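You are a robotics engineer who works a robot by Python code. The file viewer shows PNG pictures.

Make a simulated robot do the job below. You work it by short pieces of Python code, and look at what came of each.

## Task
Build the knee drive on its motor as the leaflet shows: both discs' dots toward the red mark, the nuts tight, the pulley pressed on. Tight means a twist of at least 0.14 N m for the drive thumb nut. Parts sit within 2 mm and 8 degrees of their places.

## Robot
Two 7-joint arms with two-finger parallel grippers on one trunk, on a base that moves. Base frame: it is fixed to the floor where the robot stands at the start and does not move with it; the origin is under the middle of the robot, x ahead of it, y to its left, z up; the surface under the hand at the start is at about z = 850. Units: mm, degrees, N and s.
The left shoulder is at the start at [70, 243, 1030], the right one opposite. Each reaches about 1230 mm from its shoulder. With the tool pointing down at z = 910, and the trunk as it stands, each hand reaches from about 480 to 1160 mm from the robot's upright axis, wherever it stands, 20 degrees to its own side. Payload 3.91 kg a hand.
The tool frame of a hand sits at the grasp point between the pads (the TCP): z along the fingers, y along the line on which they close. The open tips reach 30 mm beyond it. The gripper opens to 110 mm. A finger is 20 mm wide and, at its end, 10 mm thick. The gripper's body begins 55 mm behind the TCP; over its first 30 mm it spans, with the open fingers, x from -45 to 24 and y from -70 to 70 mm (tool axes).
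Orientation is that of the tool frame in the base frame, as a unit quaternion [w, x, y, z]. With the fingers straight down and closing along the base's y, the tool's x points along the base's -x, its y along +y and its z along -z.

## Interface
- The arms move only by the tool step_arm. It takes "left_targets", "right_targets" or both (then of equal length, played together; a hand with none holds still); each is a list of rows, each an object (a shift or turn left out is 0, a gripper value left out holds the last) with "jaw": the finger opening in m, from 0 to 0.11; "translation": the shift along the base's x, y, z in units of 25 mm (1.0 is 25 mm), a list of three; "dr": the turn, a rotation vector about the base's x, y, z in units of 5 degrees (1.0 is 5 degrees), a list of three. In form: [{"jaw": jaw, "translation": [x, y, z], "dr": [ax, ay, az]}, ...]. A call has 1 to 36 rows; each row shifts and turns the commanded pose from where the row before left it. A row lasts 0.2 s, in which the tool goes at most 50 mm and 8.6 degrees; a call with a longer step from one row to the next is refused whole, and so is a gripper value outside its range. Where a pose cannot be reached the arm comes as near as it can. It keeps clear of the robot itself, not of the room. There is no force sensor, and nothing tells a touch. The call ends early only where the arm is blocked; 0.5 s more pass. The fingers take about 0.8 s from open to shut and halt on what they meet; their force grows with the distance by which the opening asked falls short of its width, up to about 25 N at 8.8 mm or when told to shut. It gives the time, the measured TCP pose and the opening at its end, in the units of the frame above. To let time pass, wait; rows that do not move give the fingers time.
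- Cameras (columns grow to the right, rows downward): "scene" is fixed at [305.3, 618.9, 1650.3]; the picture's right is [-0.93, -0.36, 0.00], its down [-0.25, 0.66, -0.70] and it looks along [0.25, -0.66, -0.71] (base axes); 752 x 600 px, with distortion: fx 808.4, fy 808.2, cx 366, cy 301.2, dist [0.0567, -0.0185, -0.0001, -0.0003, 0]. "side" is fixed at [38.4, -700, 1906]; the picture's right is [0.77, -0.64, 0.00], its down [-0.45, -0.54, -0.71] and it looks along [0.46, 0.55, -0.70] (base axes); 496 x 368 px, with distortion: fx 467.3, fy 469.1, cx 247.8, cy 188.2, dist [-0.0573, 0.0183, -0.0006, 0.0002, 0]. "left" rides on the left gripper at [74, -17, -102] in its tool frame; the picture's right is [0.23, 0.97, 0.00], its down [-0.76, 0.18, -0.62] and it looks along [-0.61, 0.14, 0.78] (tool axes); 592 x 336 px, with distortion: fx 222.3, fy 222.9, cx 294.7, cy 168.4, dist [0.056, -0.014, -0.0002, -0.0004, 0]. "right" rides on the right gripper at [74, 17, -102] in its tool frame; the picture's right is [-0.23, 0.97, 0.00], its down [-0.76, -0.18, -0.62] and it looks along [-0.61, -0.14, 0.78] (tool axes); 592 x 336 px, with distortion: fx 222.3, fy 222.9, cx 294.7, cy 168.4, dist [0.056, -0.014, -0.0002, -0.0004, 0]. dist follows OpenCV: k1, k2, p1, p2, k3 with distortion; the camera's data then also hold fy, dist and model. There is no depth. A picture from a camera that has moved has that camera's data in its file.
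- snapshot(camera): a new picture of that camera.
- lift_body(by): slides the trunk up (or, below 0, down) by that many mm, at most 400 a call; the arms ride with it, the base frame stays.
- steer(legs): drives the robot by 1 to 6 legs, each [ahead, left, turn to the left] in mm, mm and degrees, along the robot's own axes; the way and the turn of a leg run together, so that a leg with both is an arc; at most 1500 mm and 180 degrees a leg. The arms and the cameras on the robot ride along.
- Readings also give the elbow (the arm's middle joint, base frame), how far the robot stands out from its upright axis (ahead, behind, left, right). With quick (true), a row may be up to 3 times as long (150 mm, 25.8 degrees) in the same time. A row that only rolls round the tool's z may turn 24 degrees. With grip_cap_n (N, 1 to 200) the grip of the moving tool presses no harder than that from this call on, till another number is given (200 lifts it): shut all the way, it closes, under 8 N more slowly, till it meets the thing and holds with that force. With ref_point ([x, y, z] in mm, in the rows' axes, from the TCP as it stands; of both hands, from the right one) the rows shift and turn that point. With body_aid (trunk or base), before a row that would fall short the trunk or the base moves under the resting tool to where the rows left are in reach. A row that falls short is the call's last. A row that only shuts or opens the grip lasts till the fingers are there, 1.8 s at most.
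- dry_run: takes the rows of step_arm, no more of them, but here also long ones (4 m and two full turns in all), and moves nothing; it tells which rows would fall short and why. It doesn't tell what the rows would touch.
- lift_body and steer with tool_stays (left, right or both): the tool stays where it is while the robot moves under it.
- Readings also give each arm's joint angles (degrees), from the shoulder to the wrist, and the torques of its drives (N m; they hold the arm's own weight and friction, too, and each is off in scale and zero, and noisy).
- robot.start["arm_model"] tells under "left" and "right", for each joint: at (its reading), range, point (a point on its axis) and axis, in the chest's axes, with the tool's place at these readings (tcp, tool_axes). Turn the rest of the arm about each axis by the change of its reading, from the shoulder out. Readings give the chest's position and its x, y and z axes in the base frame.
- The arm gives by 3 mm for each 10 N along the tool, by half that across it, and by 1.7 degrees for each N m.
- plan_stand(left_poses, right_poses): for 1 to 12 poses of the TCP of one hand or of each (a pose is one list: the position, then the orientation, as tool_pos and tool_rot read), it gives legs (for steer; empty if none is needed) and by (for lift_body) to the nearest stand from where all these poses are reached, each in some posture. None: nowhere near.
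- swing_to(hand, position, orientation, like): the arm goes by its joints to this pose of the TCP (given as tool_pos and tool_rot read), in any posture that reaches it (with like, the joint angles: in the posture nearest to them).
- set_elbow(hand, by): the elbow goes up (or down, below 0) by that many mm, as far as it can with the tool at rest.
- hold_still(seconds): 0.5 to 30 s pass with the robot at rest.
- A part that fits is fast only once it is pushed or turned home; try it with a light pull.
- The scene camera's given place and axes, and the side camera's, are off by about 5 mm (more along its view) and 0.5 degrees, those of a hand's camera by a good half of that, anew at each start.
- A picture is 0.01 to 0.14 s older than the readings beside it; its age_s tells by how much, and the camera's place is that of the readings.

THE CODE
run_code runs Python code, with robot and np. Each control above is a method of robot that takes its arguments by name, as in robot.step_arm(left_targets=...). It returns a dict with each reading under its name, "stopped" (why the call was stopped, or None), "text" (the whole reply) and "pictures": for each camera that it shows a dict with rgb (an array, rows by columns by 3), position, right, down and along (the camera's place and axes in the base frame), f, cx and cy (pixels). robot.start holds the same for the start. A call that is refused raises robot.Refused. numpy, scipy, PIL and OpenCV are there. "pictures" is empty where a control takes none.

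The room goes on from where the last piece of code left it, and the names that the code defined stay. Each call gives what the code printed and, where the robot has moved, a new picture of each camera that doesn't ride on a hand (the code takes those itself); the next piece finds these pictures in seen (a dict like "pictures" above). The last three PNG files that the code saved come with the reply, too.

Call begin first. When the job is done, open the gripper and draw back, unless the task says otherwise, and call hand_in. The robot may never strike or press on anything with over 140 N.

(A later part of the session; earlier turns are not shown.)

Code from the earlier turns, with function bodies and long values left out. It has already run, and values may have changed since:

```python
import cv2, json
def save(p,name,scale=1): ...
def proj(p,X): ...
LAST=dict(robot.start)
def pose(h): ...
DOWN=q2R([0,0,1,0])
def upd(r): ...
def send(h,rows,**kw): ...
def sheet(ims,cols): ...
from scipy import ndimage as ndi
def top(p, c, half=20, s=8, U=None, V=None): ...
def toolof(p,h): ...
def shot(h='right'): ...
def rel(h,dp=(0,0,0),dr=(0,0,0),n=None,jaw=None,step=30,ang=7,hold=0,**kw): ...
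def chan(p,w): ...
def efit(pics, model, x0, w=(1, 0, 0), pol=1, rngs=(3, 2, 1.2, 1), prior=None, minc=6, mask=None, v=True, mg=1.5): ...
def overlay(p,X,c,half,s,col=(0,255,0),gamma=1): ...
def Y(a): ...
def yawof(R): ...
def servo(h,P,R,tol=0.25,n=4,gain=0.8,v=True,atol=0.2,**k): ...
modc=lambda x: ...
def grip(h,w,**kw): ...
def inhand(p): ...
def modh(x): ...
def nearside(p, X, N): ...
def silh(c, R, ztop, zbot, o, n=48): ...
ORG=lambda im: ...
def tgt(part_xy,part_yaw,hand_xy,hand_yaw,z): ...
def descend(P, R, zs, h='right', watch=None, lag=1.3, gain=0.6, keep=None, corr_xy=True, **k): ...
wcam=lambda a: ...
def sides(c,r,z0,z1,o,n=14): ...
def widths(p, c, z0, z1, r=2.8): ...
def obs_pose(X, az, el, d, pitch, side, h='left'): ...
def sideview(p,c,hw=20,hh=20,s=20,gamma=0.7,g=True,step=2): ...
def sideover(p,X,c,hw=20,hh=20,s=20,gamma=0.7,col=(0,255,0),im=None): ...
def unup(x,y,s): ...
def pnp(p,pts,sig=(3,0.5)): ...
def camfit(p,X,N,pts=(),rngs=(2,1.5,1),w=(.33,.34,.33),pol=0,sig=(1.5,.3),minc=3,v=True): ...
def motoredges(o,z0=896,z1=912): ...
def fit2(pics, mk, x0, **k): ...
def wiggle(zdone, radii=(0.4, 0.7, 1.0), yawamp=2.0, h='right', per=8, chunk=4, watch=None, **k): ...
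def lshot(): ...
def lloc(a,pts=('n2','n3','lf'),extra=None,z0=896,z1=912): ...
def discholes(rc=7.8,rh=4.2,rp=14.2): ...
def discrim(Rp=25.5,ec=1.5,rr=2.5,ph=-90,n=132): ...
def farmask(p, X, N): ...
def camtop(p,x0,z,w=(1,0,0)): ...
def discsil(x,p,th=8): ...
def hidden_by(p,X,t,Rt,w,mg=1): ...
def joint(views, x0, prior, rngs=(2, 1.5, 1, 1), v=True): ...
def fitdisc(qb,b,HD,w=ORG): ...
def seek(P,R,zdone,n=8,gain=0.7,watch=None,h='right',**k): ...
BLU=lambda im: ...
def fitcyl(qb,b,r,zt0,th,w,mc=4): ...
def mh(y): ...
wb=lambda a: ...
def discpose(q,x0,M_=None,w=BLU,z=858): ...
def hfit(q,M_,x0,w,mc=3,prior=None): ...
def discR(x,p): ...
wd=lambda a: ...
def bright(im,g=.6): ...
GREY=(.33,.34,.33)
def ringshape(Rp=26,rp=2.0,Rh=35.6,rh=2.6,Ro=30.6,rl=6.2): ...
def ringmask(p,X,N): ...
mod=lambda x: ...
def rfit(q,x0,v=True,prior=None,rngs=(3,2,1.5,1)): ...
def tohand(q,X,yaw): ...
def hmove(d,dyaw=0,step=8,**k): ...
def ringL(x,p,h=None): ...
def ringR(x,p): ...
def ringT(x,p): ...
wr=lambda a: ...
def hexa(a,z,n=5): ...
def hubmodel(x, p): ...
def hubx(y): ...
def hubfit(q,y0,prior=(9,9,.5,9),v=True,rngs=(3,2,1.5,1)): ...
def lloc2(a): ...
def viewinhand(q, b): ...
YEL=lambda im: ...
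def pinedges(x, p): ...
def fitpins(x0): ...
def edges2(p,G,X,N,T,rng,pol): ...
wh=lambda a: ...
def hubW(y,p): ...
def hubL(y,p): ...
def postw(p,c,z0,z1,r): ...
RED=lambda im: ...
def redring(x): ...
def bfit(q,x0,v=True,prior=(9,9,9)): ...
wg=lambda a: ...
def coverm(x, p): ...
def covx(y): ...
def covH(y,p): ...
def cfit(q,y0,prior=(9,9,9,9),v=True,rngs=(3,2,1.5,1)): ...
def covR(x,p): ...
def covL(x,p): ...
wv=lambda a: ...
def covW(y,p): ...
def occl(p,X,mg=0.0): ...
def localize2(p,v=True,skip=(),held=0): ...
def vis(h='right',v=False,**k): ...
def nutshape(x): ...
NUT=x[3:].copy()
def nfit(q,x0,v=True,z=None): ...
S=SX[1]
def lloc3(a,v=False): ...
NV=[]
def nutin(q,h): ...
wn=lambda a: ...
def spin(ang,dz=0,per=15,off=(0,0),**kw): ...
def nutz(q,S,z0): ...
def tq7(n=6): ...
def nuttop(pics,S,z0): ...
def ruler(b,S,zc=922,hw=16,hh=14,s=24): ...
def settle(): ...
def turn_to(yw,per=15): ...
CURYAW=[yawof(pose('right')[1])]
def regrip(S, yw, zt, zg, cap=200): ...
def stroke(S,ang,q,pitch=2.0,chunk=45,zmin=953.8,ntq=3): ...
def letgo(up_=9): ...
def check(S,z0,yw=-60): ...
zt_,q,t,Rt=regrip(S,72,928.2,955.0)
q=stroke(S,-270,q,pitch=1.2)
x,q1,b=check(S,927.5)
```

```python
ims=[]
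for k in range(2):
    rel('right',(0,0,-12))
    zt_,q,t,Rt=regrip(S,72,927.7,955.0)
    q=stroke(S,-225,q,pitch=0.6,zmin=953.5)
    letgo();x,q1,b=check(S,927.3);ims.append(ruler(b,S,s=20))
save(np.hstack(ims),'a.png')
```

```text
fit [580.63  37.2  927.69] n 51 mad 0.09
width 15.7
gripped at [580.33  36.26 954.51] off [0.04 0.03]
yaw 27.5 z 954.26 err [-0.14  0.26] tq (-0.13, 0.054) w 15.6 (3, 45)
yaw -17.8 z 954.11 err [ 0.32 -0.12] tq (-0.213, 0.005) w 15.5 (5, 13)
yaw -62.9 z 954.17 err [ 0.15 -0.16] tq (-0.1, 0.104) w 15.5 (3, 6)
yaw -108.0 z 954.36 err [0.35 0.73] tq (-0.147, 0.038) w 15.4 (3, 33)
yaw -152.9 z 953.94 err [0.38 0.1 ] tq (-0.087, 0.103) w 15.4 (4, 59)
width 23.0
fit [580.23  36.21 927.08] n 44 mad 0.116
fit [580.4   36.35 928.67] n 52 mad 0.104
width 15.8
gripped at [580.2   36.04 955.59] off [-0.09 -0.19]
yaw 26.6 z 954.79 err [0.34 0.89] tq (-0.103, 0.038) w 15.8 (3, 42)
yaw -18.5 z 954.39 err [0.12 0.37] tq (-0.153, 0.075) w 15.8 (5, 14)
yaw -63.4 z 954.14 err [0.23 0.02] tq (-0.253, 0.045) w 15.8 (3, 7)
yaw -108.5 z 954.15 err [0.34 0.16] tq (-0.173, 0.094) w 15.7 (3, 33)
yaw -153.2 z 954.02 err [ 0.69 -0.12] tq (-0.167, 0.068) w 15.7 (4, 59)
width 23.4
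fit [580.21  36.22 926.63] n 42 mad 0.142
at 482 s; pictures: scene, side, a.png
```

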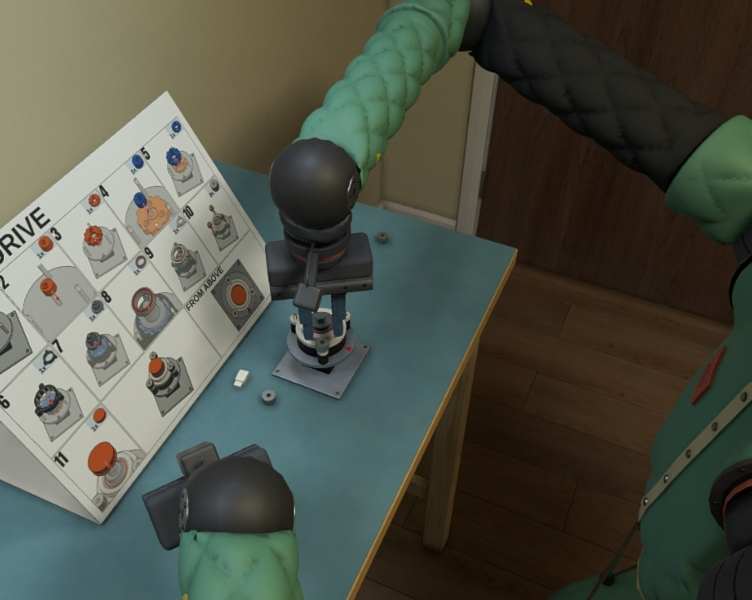

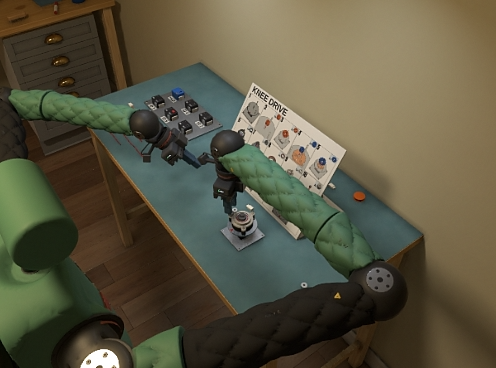

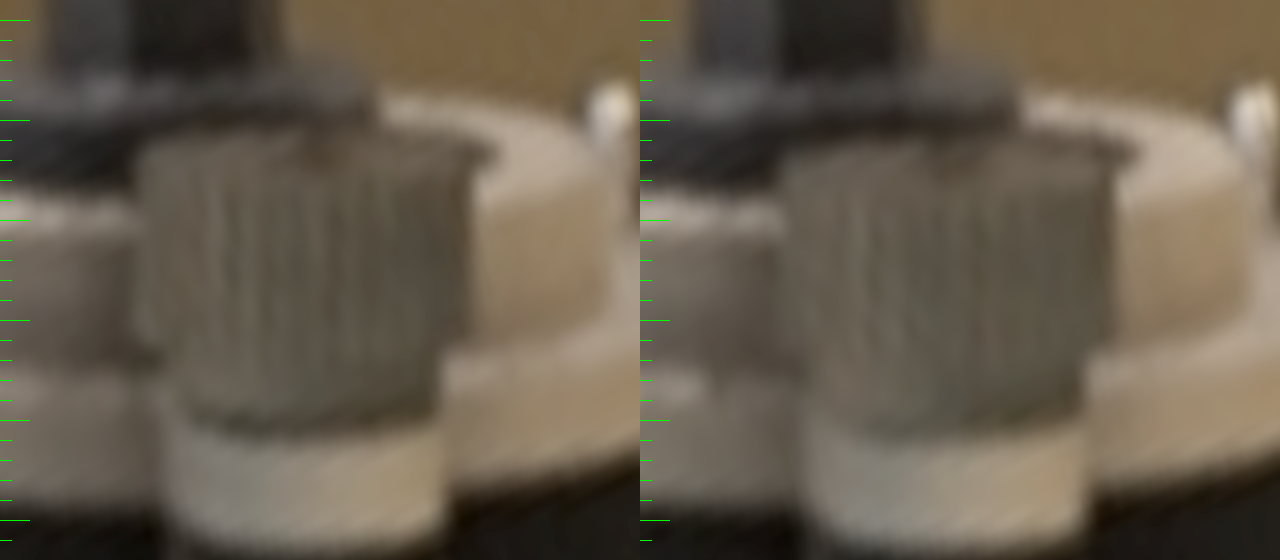

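```python
def knurl(q,z,r0=7.7,r1=8.6,a0=-50,a1=50):
    ih=inhand(q);h=nfit(q,[0,0,z],v=False);G=chan(q,GREY)
    a=np.radians(np.arange(-180,180,1.));out=0
    for r in np.arange(r0,r1+.01,.15):
        uv=proj(ih,np.c_[h[0]+r*np.cos(a),h[1]+r*np.sin(a),0*a+z]);out=out+ndi.map_coordinates(G,[uv[:,1],uv[:,0]],order=3)
    # near flank too
    fl=0
    for dz in(2,3,4,5,6):
        uv=proj(ih,np.c_[h[0]+8.1*np.cos(a),h[1]+8.1*np.sin(a),0*a+z-dz]);fl=fl+ndi.map_coordinates(G,[uv[:,1],uv[:,0]],order=3)
    return a,out-ndi.gaussian_filter1d(out,6,mode='wrap'),fl-ndi.gaussian_filter1d(fl,6,mode='wrap')
def phase(k,N):
    a,o,f=k;w1=np.exp(-(a/.55)**2);w2=np.exp(-((abs(a)-np.pi)/.55)**2)
    c=[(s*w*np.exp(-1j*N*a)).sum()/w.sum() for s,w in((o,w1),(o,w2),(f,w2))]
    return np.array([-np.degrees(np.angle(x))/N for x in c]),np.abs(c)
rel('right',(0,0,-12))
zt_,q,t,Rt=regrip(S,72,926.7,954.6)
k0=knurl(q,926.7-t[2])
for N in range(24,45,2):print(N,phase(k0,N)[1])
KP=[q]
for i in range(6):
    spin(-3);CURYAW[0]-=3;tq=LAST['right_joint torques'][6];q,t,Rt=vis(held=8.4);KP.append(q);print(round(yawof(Rt),2),LAST['right_joint angles'][6],tq,t[2])
save(sheet([bright(top(inhand(p),[0,0,-27.5],12,16),.8) for p in KP],4),'a.png')
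```

```text
fit [580.38  36.57 927.87] n 49 mad 0.098
width 15.8
gripped at [580.25  35.7  955.11] off [-0.04 -0.53]
24 [14.08  4.34  4.9 ]
26 [23.61 14.14  5.81]
28 [37.85 31.77  4.71]
30 [38.11 39.68  1.52]
32 [22.92 26.11  2.28]
34 [8.46 9.36 5.27]
36 [6.32 3.57 6.5 ]
38 [6.79 3.86 5.82]
40 [7.22 4.59 4.12]
42 [6.97 2.77 2.46]
44 [6.33 0.39 1.38]
70.75 -155.7 -0.14 955.1636308897599
67.59 -152.6 -0.22 955.130641477621
64.59 -149.8 -0.2 954.9595472838981
61.58 -146.7 -0.15 954.916988576867
58.55 -143.7 -0.26 955.0563512442327
55.46 -140.7 -0.09 955.02270799683
at 491 s; pictures: scene, side, a.png
```

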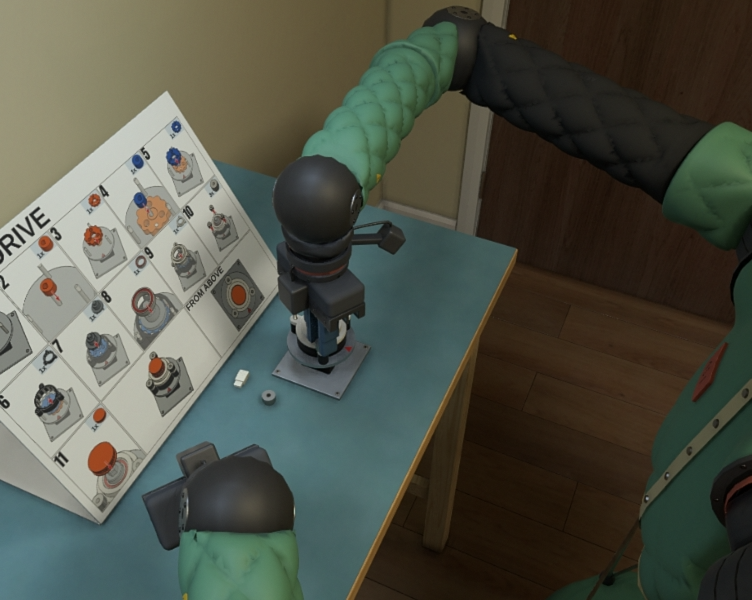

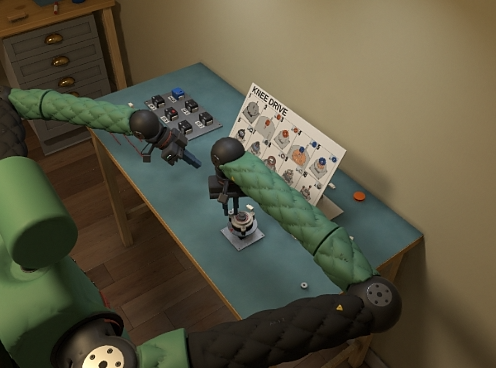

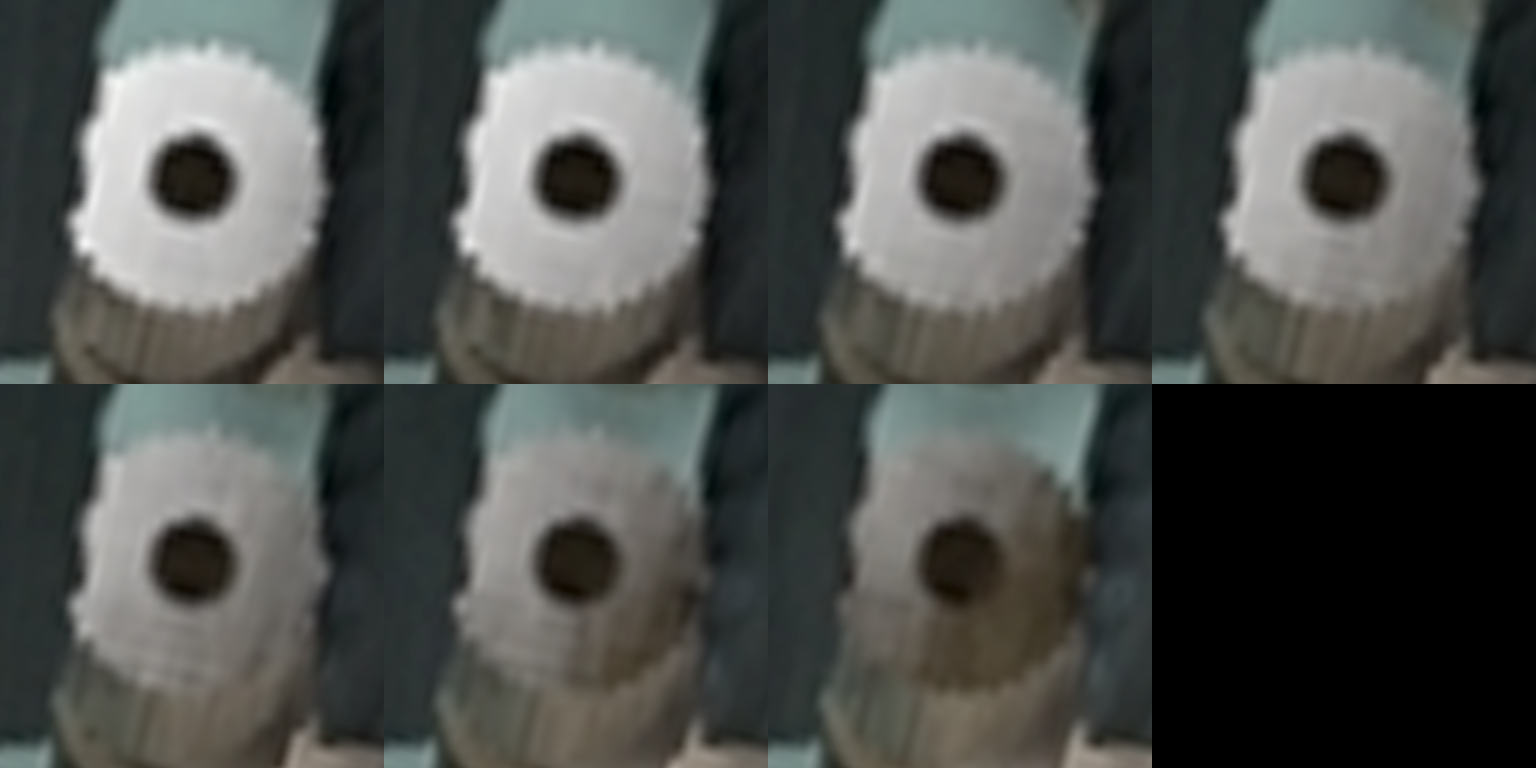

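```python
def ph(q,z):
    p_,a_=phase(knurl(q,z),30);return p_,a_
for p in KP:print(*ph(p,-28))
def creep(n,da=-5,z=-28,S=None,zkeep=None):
    out=[]
    for i in range(n):
        spin(da);CURYAW[0]+=da;tq=LAST['right_joint torques'][6];q=shot();out.append(q);p_,a_=ph(q,z)
        print('yaw %.0f'%CURYAW[0],'tq %.2f'%tq,'phase',p_.round(1),'amp',a_.round(0),LAST['right_width'])
    return out
KP=creep(16)
q,t,Rt=vis(held=8.4);print(t-S,t)
save(sheet([bright(top(inhand(p),[0,0,-27.5],12,12),.8) for p in KP],6),'a.png')
```

```text
[2.65 2.4  3.27] [38.57 40.2   1.6 ]
[2.75 2.55 4.06] [33.32 35.95  1.49]
[2.94 2.65 2.32] [25.   26.97  2.21]
[3.39 2.6  2.  ] [20.89 22.49  4.84]
[3.53 3.3  1.53] [14.53 11.08  1.69]
[ 3.   -5.5   1.53] [10.97  1.34  3.49]
[ 3.64 -2.71  1.58] [ 0.56 11.47  4.09]
yaw 49 tq -0.12 phase [-2.1 -3.3  2.1] amp [25.  5.  2.] 15.8
yaw 44 tq -0.19 phase [-1.6 -3.8  2.2] amp [24.  4.  1.] 15.7
yaw 39 tq -0.13 phase [-1.9 -4.  -5. ] amp [31.  3.  1.] 15.7
yaw 34 tq -0.29 phase [-1.1  2.2 -3.2] amp [30.  1.  0.] 15.7
yaw 29 tq -0.36 phase [-1.2  1.8  2.8] amp [33.  2.  2.] 15.7
yaw 24 tq -0.26 phase [-0.4 -1.5  2.4] amp [16.  1.  4.] 15.7
yaw 19 tq -0.28 phase [-0.3  4.1  3.7] amp [17.  3.  4.] 15.5
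yaw 14 tq -0.17 phase [0.3 3.6 3.5] amp [19.  4.  3.] 15.5
yaw 9 tq -0.11 phase [ 1.1 -4.6  4.1] amp [17.  3.  2.] 15.5
yaw 4 tq -0.21 phase [1.9 0.5 3.4] amp [22.  1.  1.] 15.5
yaw -1 tq -0.21 phase [1.7 1.6 4.1] amp [21.  2.  3.] 15.5
yaw -6 tq -0.26 phase [ 2.5 -0.4 -4.8] amp [28.  3.  1.] 15.5
yaw -11 tq -0.28 phase [ 3.2 -2.6 -4.8] amp [18.  1.  1.] 15.5
yaw -16 tq -0.07 phase [ 3.6 -2.2 -5.3] amp [15.  1.  1.] 15.5
yaw -21 tq -0.17 phase [ 3.7 -5.4 -4.6] amp [10.  1.  1.] 15.5
yaw -26 tq -0.42 phase [ 3.8 -1.5 -1.6] amp [5. 1. 0.] 15.5
[-0.3   0.5  60.73] [579.99  36.73 954.33]
at 500 s; pictures: scene, side, a.png
```

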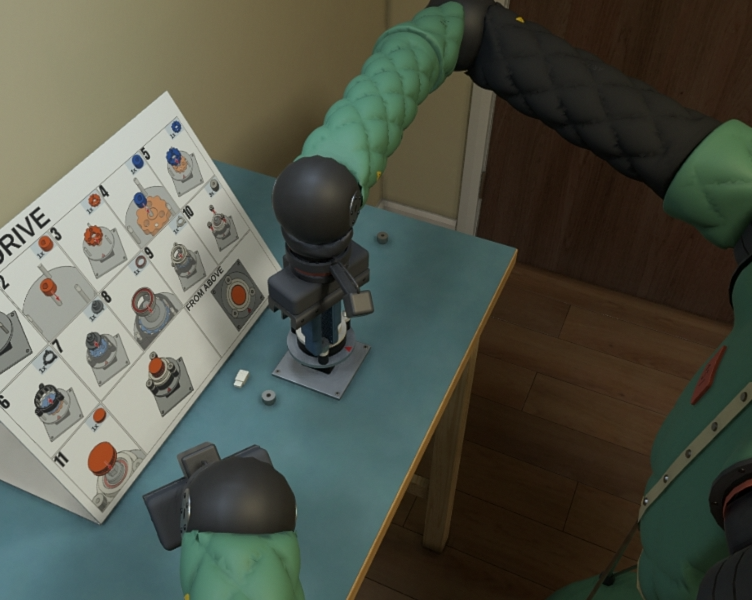

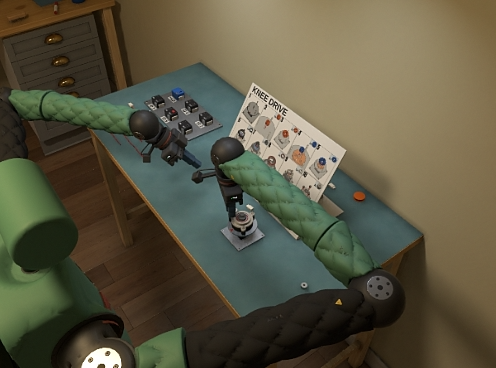

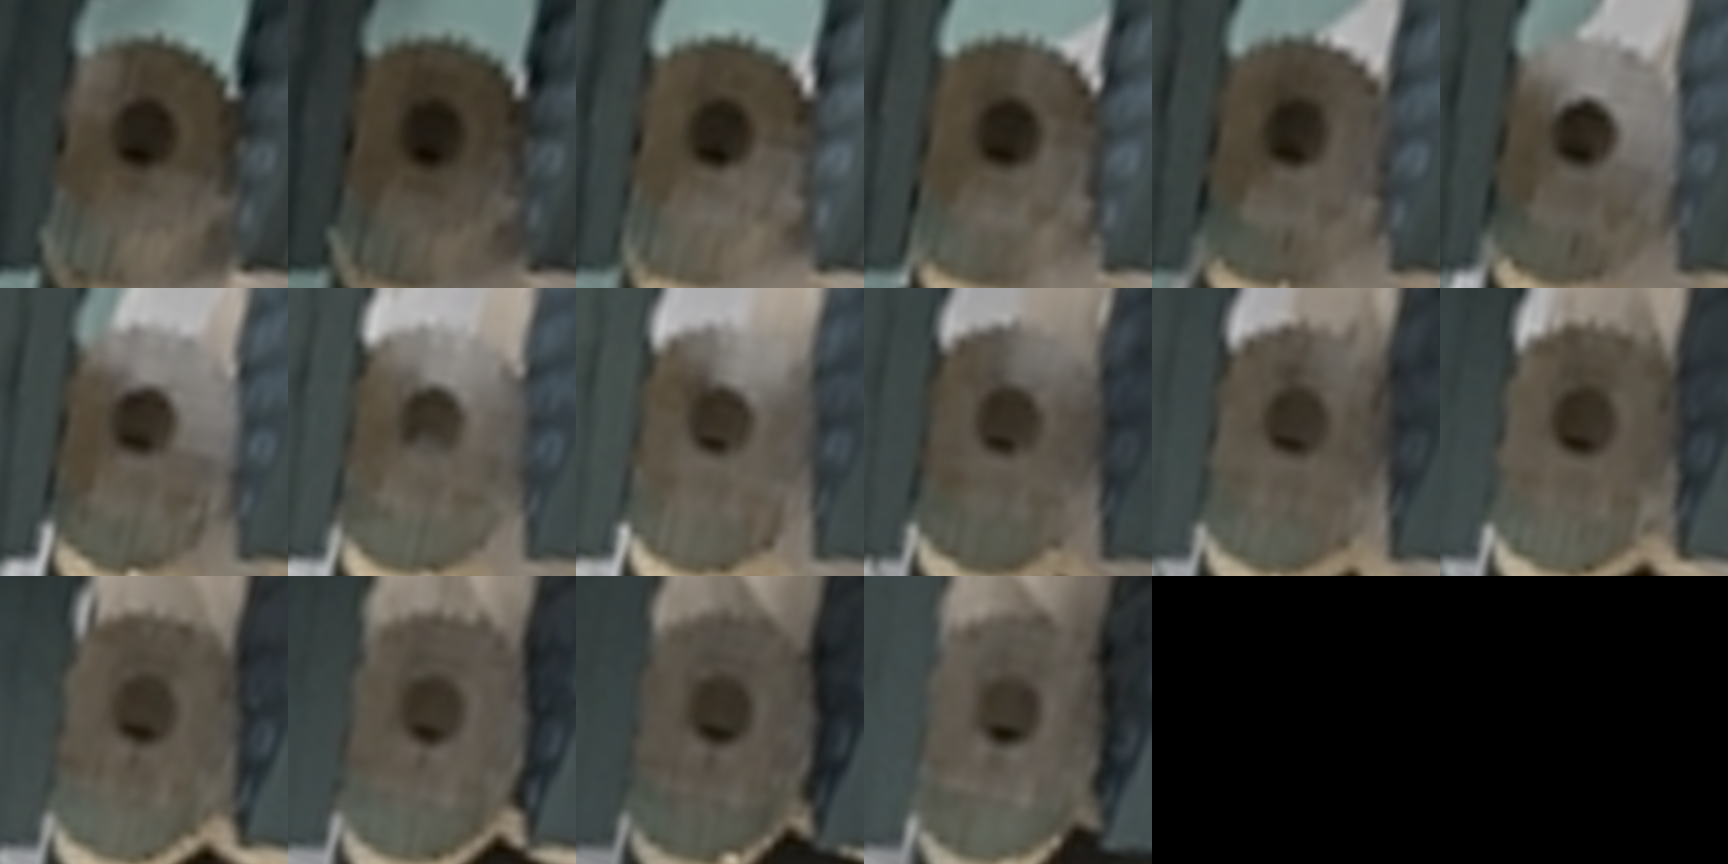

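```python
def tighten(S,n,da=-5,z=-28,zkeep=954.3,show=True):
    out=[];d=np.zeros(3)
    for i in range(n):
        send('right',[dict(translation=list(d/25),dr=[0,0,da/5])]);CURYAW[0]+=da;tq=LAST['right_joint torques'][6];d=np.zeros(3)
        if i%4==3:
            q,t,Rt=vis(held=8.4);d=np.clip((np.array([S[0],S[1],zkeep])-t)*.5,-.4,.4);ex='t %s'%(t-[S[0],S[1],0])
        else: q=shot();ex=''
        out.append(q);p_,a_=ph(q,z)
        print('yaw %.0f'%CURYAW[0],'tq %.2f'%tq,'phase',p_.round(1),'amp',a_.round(0),LAST['right_width'],ex)
    return out
KP=tighten(S,24,z=-27.8)
save(sheet([bright(top(inhand(p),[0,0,-27.5],12,12),.8) for p in KP],6),'a.png')
```

```text
yaw -31 tq -0.28 phase [-5.8 -0.8  0.1] amp [4. 1. 1.] 15.5 
yaw -36 tq -0.16 phase [-1.3 -1.7  1.1] amp [4. 4. 2.] 15.4 
yaw -41 tq -0.06 phase [-1.1 -1.3  1.2] amp [5. 4. 2.] 15.4 
yaw -46 tq 0.06 phase [-1.6 -1.3  1.9] amp [4. 6. 1.] 15.4 t [ -0.27   0.77 954.15]
yaw -51 tq -0.31 phase [-2.  -1.1  1.9] amp [5. 5. 2.] 15.4 
yaw -56 tq -0.33 phase [-1.  -1.4  1.4] amp [3. 7. 2.] 15.4 
yaw -61 tq -0.11 phase [-1.6 -0.3  2.1] amp [3. 9. 2.] 15.4 
yaw -66 tq -0.34 phase [-0.9 -0.7  1.7] amp [ 5. 11.  3.] 15.4 t [  0.33   0.35 954.39]
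yaw -71 tq -0.16 phase [-1.7 -0.3  2.6] amp [ 4. 10.  3.] 15.4 
yaw -76 tq -0.21 phase [ 0.1 -0.9  2.2] amp [ 7. 11.  2.] 15.4 
yaw -81 tq -0.24 phase [ 0.1 -1.2  4.4] amp [ 4. 11.  0.] 15.4 
yaw -86 tq 0.01 phase [-5.8  0.8  3.3] amp [ 6. 10.  3.] 15.5 t [  0.19   0.16 953.94]
yaw -91 tq 0.02 phase [4.  1.5 3.9] amp [13.  6.  3.] 15.4 
yaw -96 tq 0.03 phase [-4.3  3.   1.3] amp [18.  8.  5.] 15.5 
yaw -101 tq -0.37 phase [4.8 5.6 4.8] amp [28.  7.  3.] 15.4 
yaw -106 tq -0.07 phase [5.4 5.1 3.4] amp [37. 19.  7.] 15.4 t [  0.47   0.63 954.28]
yaw -111 tq -0.29 phase [5.3 5.4 3.4] amp [34. 15.  7.] 15.4 
yaw -116 tq -0.16 phase [ 4.6 -5.5  4.4] amp [34. 16.  8.] 15.4 
yaw -121 tq -0.19 phase [ 4.6 -5.3  4.5] amp [29. 13.  8.] 15.4 
yaw -126 tq -0.32 phase [ 4.  -5.   4.8] amp [19. 12.  7.] 15.4 t [  0.82   0.11 953.74]
yaw -131 tq 0.08 phase [ 4.2 -5.   4.5] amp [11. 18.  9.] 15.4 
yaw -136 tq -0.20 phase [-5.9  6.   3.2] amp [ 1. 13.  7.] 15.4 
yaw -141 tq -0.32 phase [-0.6  5.6  3.2] amp [13. 11. 10.] 15.4 
yaw -146 tq -0.25 phase [0.  5.6 3.1] amp [21. 11.  9.] 15.4 t [  0.81   0.49 953.95]
at 512 s; pictures: scene, side, a.png
```

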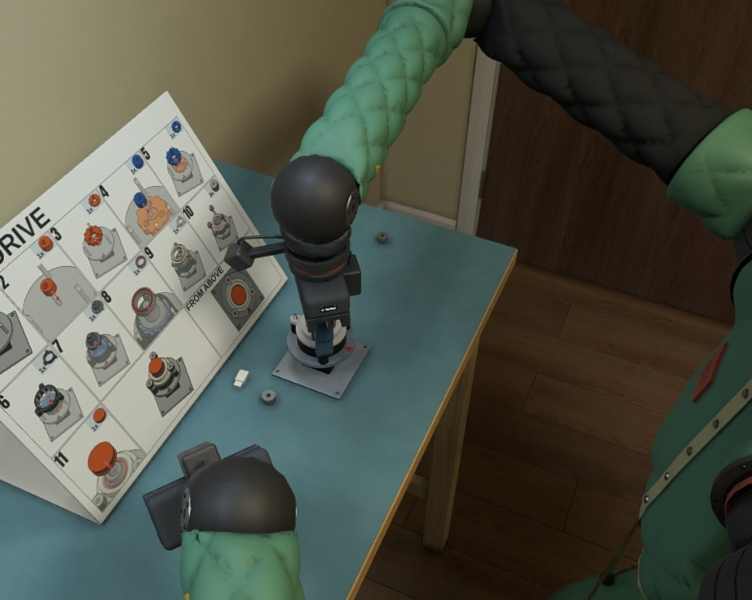

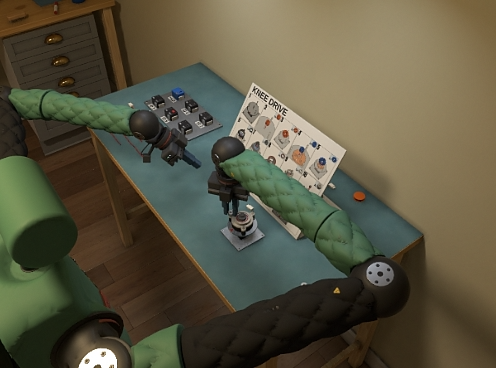

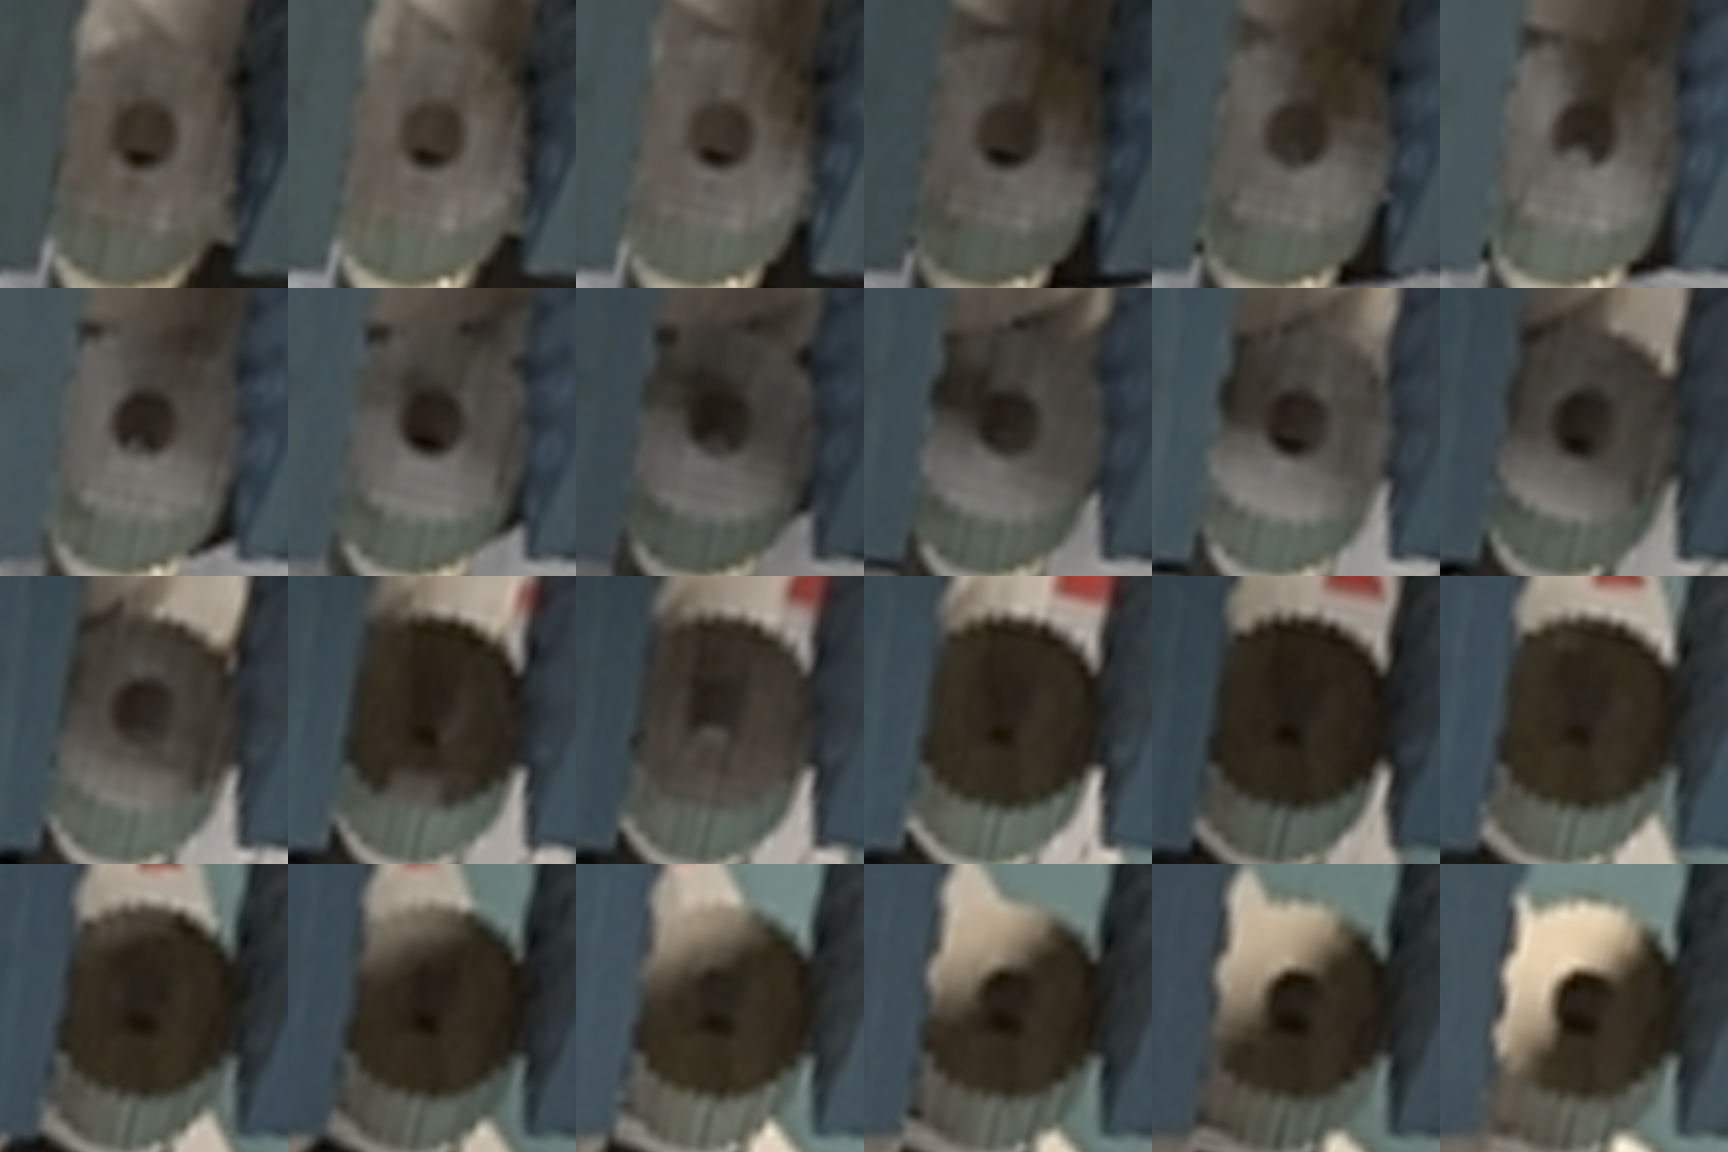

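```python
letgo();x,q1,b2=check(S,926.3)
def prof(b,S,hw=3.5):
    im,U=sideview(b,[S[0],S[1],920],12,14,20,1);c=im.astype(float).mean(2);return c[:,int((12-.6-hw)*20):int((12-.6+hw)*20)].mean(1)
import matplotlib;matplotlib.use('Agg');import matplotlib.pyplot as plt
zz=934-(np.arange(560)+.5)/20
plt.figure(figsize=(12,5));plt.plot(zz,prof(b,S),label='before');plt.plot(zz,prof(b2,S),label='now');plt.plot(zz,prof(NV[0][1],S),label='no nut');plt.grid();plt.legend();plt.savefig('b.png');plt.close()
save(np.hstack([ruler(b,S,s=20),ruler(b2,S,s=20)]),'a.png')
```

```text
width 23.4
fit [580.3   36.22 926.62] n 45 mad 0.107
Traceback (most recent call last):
  File "code96", line 5, in <module>
    import matplotlib;matplotlib.use('Agg');import matplotlib.pyplot as plt
    ^^^^^^^^^^^^^^^^^
ModuleNotFoundError: No module named 'matplotlib'
at 517 s; pictures: scene, side
```

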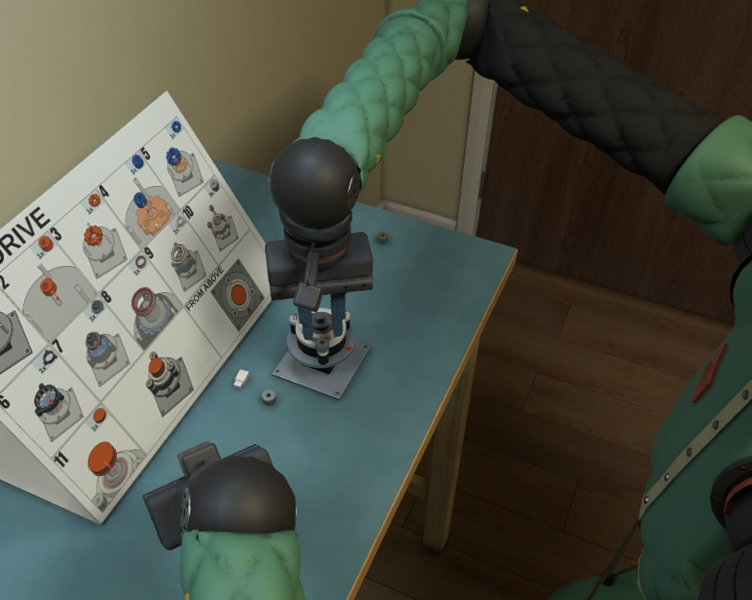

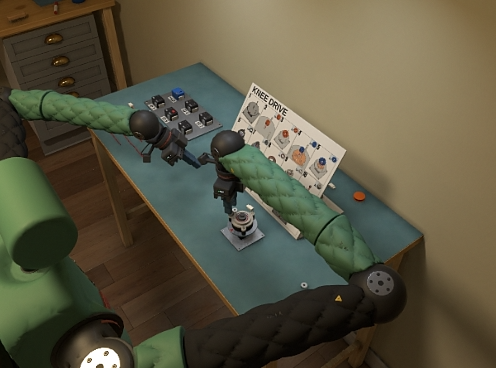

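```python
def plot(curves,xs=None,W=1200,H=400):
    im=np.full((H,W,3),255,'u1');lo=min(np.min(c) for c in curves);hi=max(np.max(c) for c in curves)
    for c,col in zip(curves,[(255,0,0),(0,0,255),(0,160,0),(0,0,0),(200,150,0)]):
        pts=np.c_[np.linspace(0,W-1,len(c)),(H-10)-(np.array(c)-lo)/(hi-lo+1e-9)*(H-20)].astype('i4');cv2.polylines(im,[pts],False,col,1,cv2.LINE_AA)
    return im
pb,pn,p0=prof(b,S),prof(b2,S),prof(NV[0][1],S)
im=plot([pb,pn,p0],W=1280)
for z in range(907,934): x_=int((934-z)/28*1280);im[-15:,x_]=0;cv2.putText(im,str(z%100),(x_-8,375),0,.4,(0,0,0))
save(np.vstack([np.hstack([ruler(b,S,s=20),ruler(b2,S,s=20)]),im]),'a.png')
```

```text
at 517 s; pictures: a.png
```

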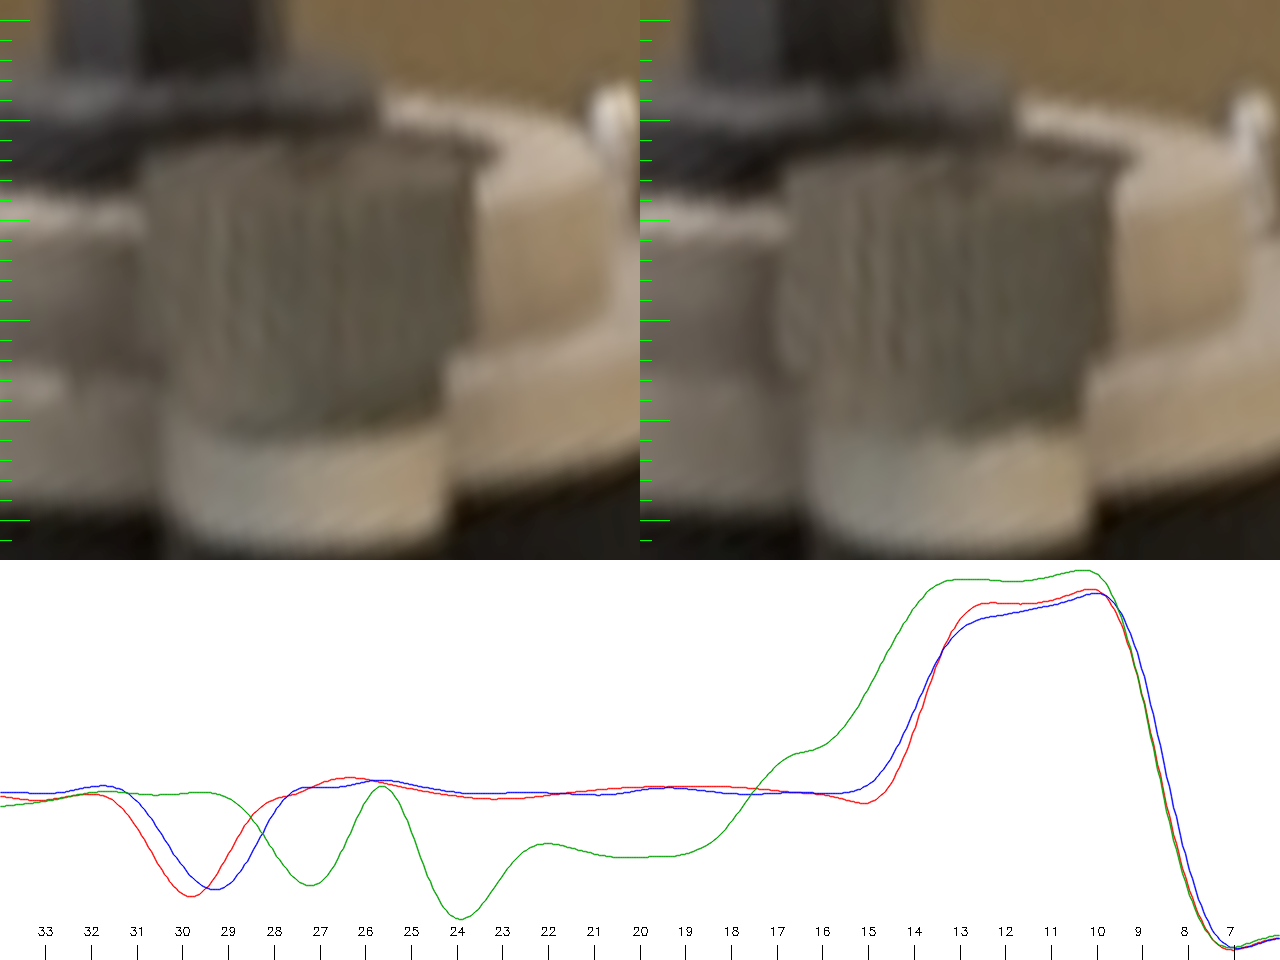

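```python
def tighten(S,n,da=-5,z=-28,zkeep=954.2,ntq=2,stop=None):
    out=[];d=np.zeros(3);T=[]
    for i in range(n):
        send('right',[dict(translation=list(d/25),dr=[0,0,da/5])]);CURYAW[0]+=da;tq=[LAST['right_joint torques'][6]];d=np.zeros(3)
        for j in range(ntq): tq.append(upd(robot.hold_still(seconds=.5))['right_joint torques'][6])
        if i%3==2:
            q,t,Rt=vis(held=8.4);d=np.clip((np.array([S[0],S[1],zkeep])-t)*.5,-.4,.4);ex='t %s'%(t-[S[0],S[1],0])
        else: q=shot();ex=''
        out.append(q);p_,a_=ph(q,z);T.append(tq)
        print('yaw %.0f'%CURYAW[0],'j7',LAST['right_joint angles'][6],'tq',np.array(tq),'phase',p_.round(1),'amp',a_.round(0),LAST['right_width'],ex)
    return out
rel('right',(0,0,-12))
zt_,q,t,Rt=regrip(S,76,926.4,954.2)
print(ph(q,-28),tq7(6))
KP=tighten(S,15,da=-4,z=926.3-t[2])
save(sheet([bright(top(inhand(p),[0,0,-27.5],12,12),.8) for p in [q]+KP],6),'a.png')
```

```text
fit [580.38  36.27 927.34] n 52 mad 0.117
width 15.6
gripped at [580.63  36.05 955.06] off [ 0.34 -0.18]
(array([-5.76, -5.93,  3.66]), array([33.03, 37.08,  3.15])) (-0.125, 0.068)
yaw 72 j7 -158.3 tq [ 0.   -0.06 -0.03] phase [-3.5 -4.  -4.3] amp [24. 38.  5.] 15.6 
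yaw 68 j7 -154.2 tq [-0.22  0.02 -0.02] phase [-2.6 -3.6 -3. ] amp [16. 27.  3.] 15.6 
yaw 64 j7 -150.4 tq [-0.17 -0.07 -0.02] phase [-2.3 -2.7 -2. ] amp [9. 8. 2.] 15.6 t [  0.13   0.04 955.  ]
yaw 60 j7 -146.0 tq [-0.22 -0.14  0.11] phase [-3.1  2.6 -2.6] amp [2. 5. 3.] 15.6 
yaw 56 j7 -142.1 tq [-0.18 -0.04 -0.32] phase [ 3.1  4.2 -1.6] amp [4. 7. 2.] 15.6 
yaw 52 j7 -138.3 tq [-0.11 -0.08 -0.14] phase [ 4.3  3.9 -4.7] amp [10.  6.  2.] 15.6 t [  0.37   0.37 955.03]
yaw 48 j7 -134.4 tq [-0.24  0.14 -0.04] phase [4.8 2.7 4.8] amp [20.  3.  1.] 15.5 
yaw 44 j7 -130.3 tq [-0.11  0.07 -0.16] phase [4.2 2.  4.6] amp [21.  2.  0.] 15.6 
yaw 40 j7 -126.5 tq [-0.07 -0.02 -0.02] phase [ 5.1 -1.4 -2.2] amp [26.  1.  2.] 15.6 t [  0.68   0.57 954.93]
yaw 36 j7 -122.6 tq [-0.08  0.08  0.05] phase [ 5.1 -0.9 -1.6] amp [23.  3.  1.] 15.6 
yaw 32 j7 -118.3 tq [-0.19 -0.13  0.01] phase [ 5.2 -3.1 -3.2] amp [3. 7. 2.] 15.5 
yaw 28 j7 -114.7 tq [-0.01 -0.05  0.05] phase [ 5.6 -2.2 -1.7] amp [15.  3.  2.] 15.5 t [  0.75   0.43 954.72]
yaw 24 j7 -110.4 tq [-0.13  0.   -0.01] phase [ 5.1 -2.3 -2. ] amp [7. 2. 3.] 15.5 
yaw 20 j7 -106.8 tq [0.03 0.05 0.07] phase [-5.9 -0.8 -2.7] amp [17.  3.  2.] 15.5 
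yaw 16 j7 -102.8 tq [-0.22 -0.03  0.01] phase [ 5.9 -2.  -1.8] amp [16.  4.  2.] 15.5 t [  0.67   0.47 954.7 ]
at 549 s; pictures: scene, side, a.png
```

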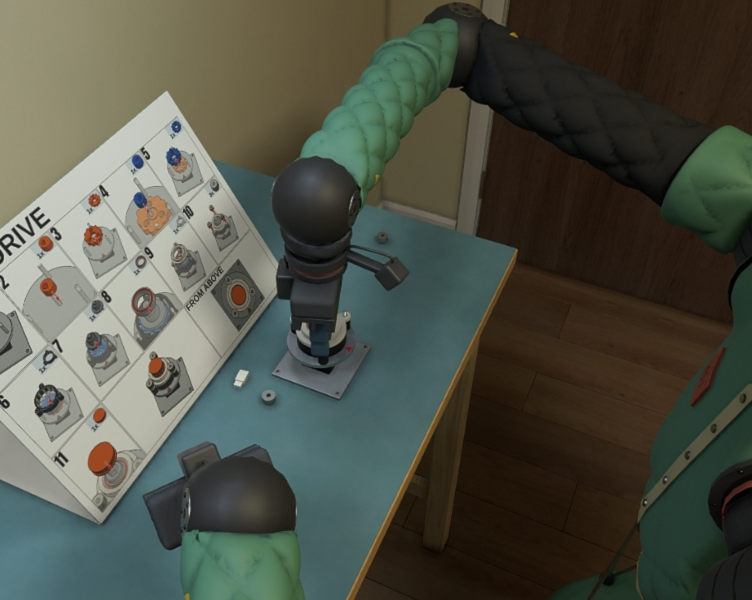

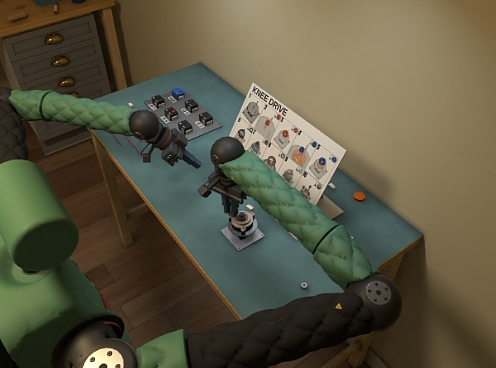

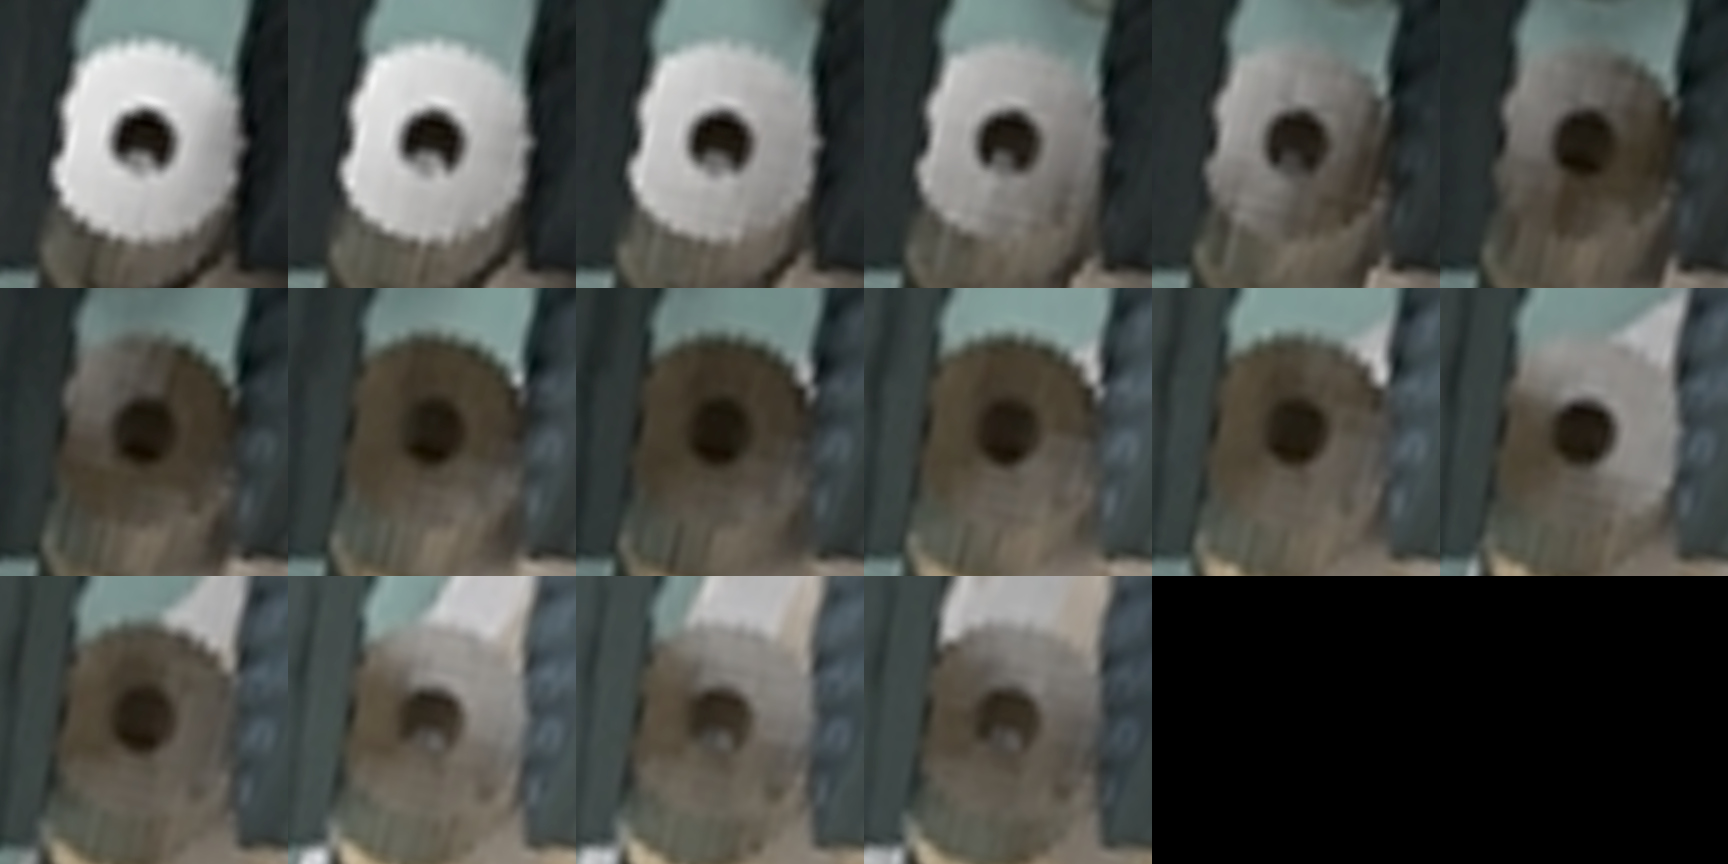

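```python
KP=tighten(S,15,da=-4,z=-28.3,ntq=3)
save(sheet([bright(top(inhand(p),[0,0,-27.5],12,12),.8) for p in KP],5),'a.png')
```

```text
yaw 12 j7 -98.6 tq [ 0.25 -0.38  0.01  0.05] phase [ 5.8 -1.2 -1.5] amp [16.  4.  2.] 15.5 
yaw 8 j7 -94.6 tq [-0.23 -0.12  0.01  0.04] phase [ 5.4 -1.1 -1.5] amp [21.  3.  1.] 15.5 
yaw 4 j7 -90.5 tq [-0.03 -0.07 -0.08 -0.03] phase [ 5.3 -1.3 -0.5] amp [17.  4.  1.] 15.5 t [  0.99   0.19 954.49]
yaw 0 j7 -86.9 tq [ 0.09  0.05  0.11 -0.07] phase [ 5.6 -2.3 -2.5] amp [16.  2.  2.] 15.5 
yaw -4 j7 -82.8 tq [-0.01  0.05 -0.08 -0.01] phase [-5.8 -2.1 -0.7] amp [12.  1.  1.] 15.5 
yaw -8 j7 -78.9 tq [-0.19  0.06  0.01  0.02] phase [ 6.   5.8 -3.3] amp [17.  3.  1.] 15.5 t [  0.43   0.11 954.3 ]
yaw -12 j7 -74.7 tq [-0.11 -0.02  0.16 -0.21] phase [ 5.3 -1.9 -2.1] amp [12.  2.  1.] 15.5 
yaw -16 j7 -70.8 tq [ 0.17  0.01 -0.08  0.02] phase [ 5.9 -3.  -0.1] amp [9. 1. 0.] 15.5 
yaw -20 j7 -66.9 tq [ 0.    0.19 -0.07  0.06] phase [-5.9 -2.6  1.8] amp [9. 1. 1.] 15.5 t [  0.18   0.05 954.29]
yaw -24 j7 -62.7 tq [-0.1  -0.14  0.17 -0.02] phase [5.9 2.5 3. ] amp [6. 1. 1.] 15.5 
yaw -28 j7 -59.1 tq [-0.11 -0.03  0.16 -0.07] phase [4.3 4.5 2.8] amp [3. 3. 1.] 15.5 
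yaw -32 j7 -55.1 tq [-0.03 -0.07 -0.02 -0.05] phase [0.8 0.3 2.8] amp [2. 4. 2.] 15.5 t [  0.08   0.06 954.3 ]
yaw -36 j7 -51.0 tq [ 0.01 -0.14 -0.07  0.07] phase [-0.2  0.9  3. ] amp [6. 5. 3.] 15.5 
yaw -40 j7 -47.2 tq [-0.02  0.07  0.09  0.04] phase [0.5 0.5 3.5] amp [6. 7. 4.] 15.5 
yaw -44 j7 -43.1 tq [-0.12  0.04  0.1  -0.02] phase [0.1 1.1 3.2] amp [3. 7. 3.] 15.5 t [ -0.22  -0.12 954.39]
at 579 s; pictures: scene, side, a.png
```

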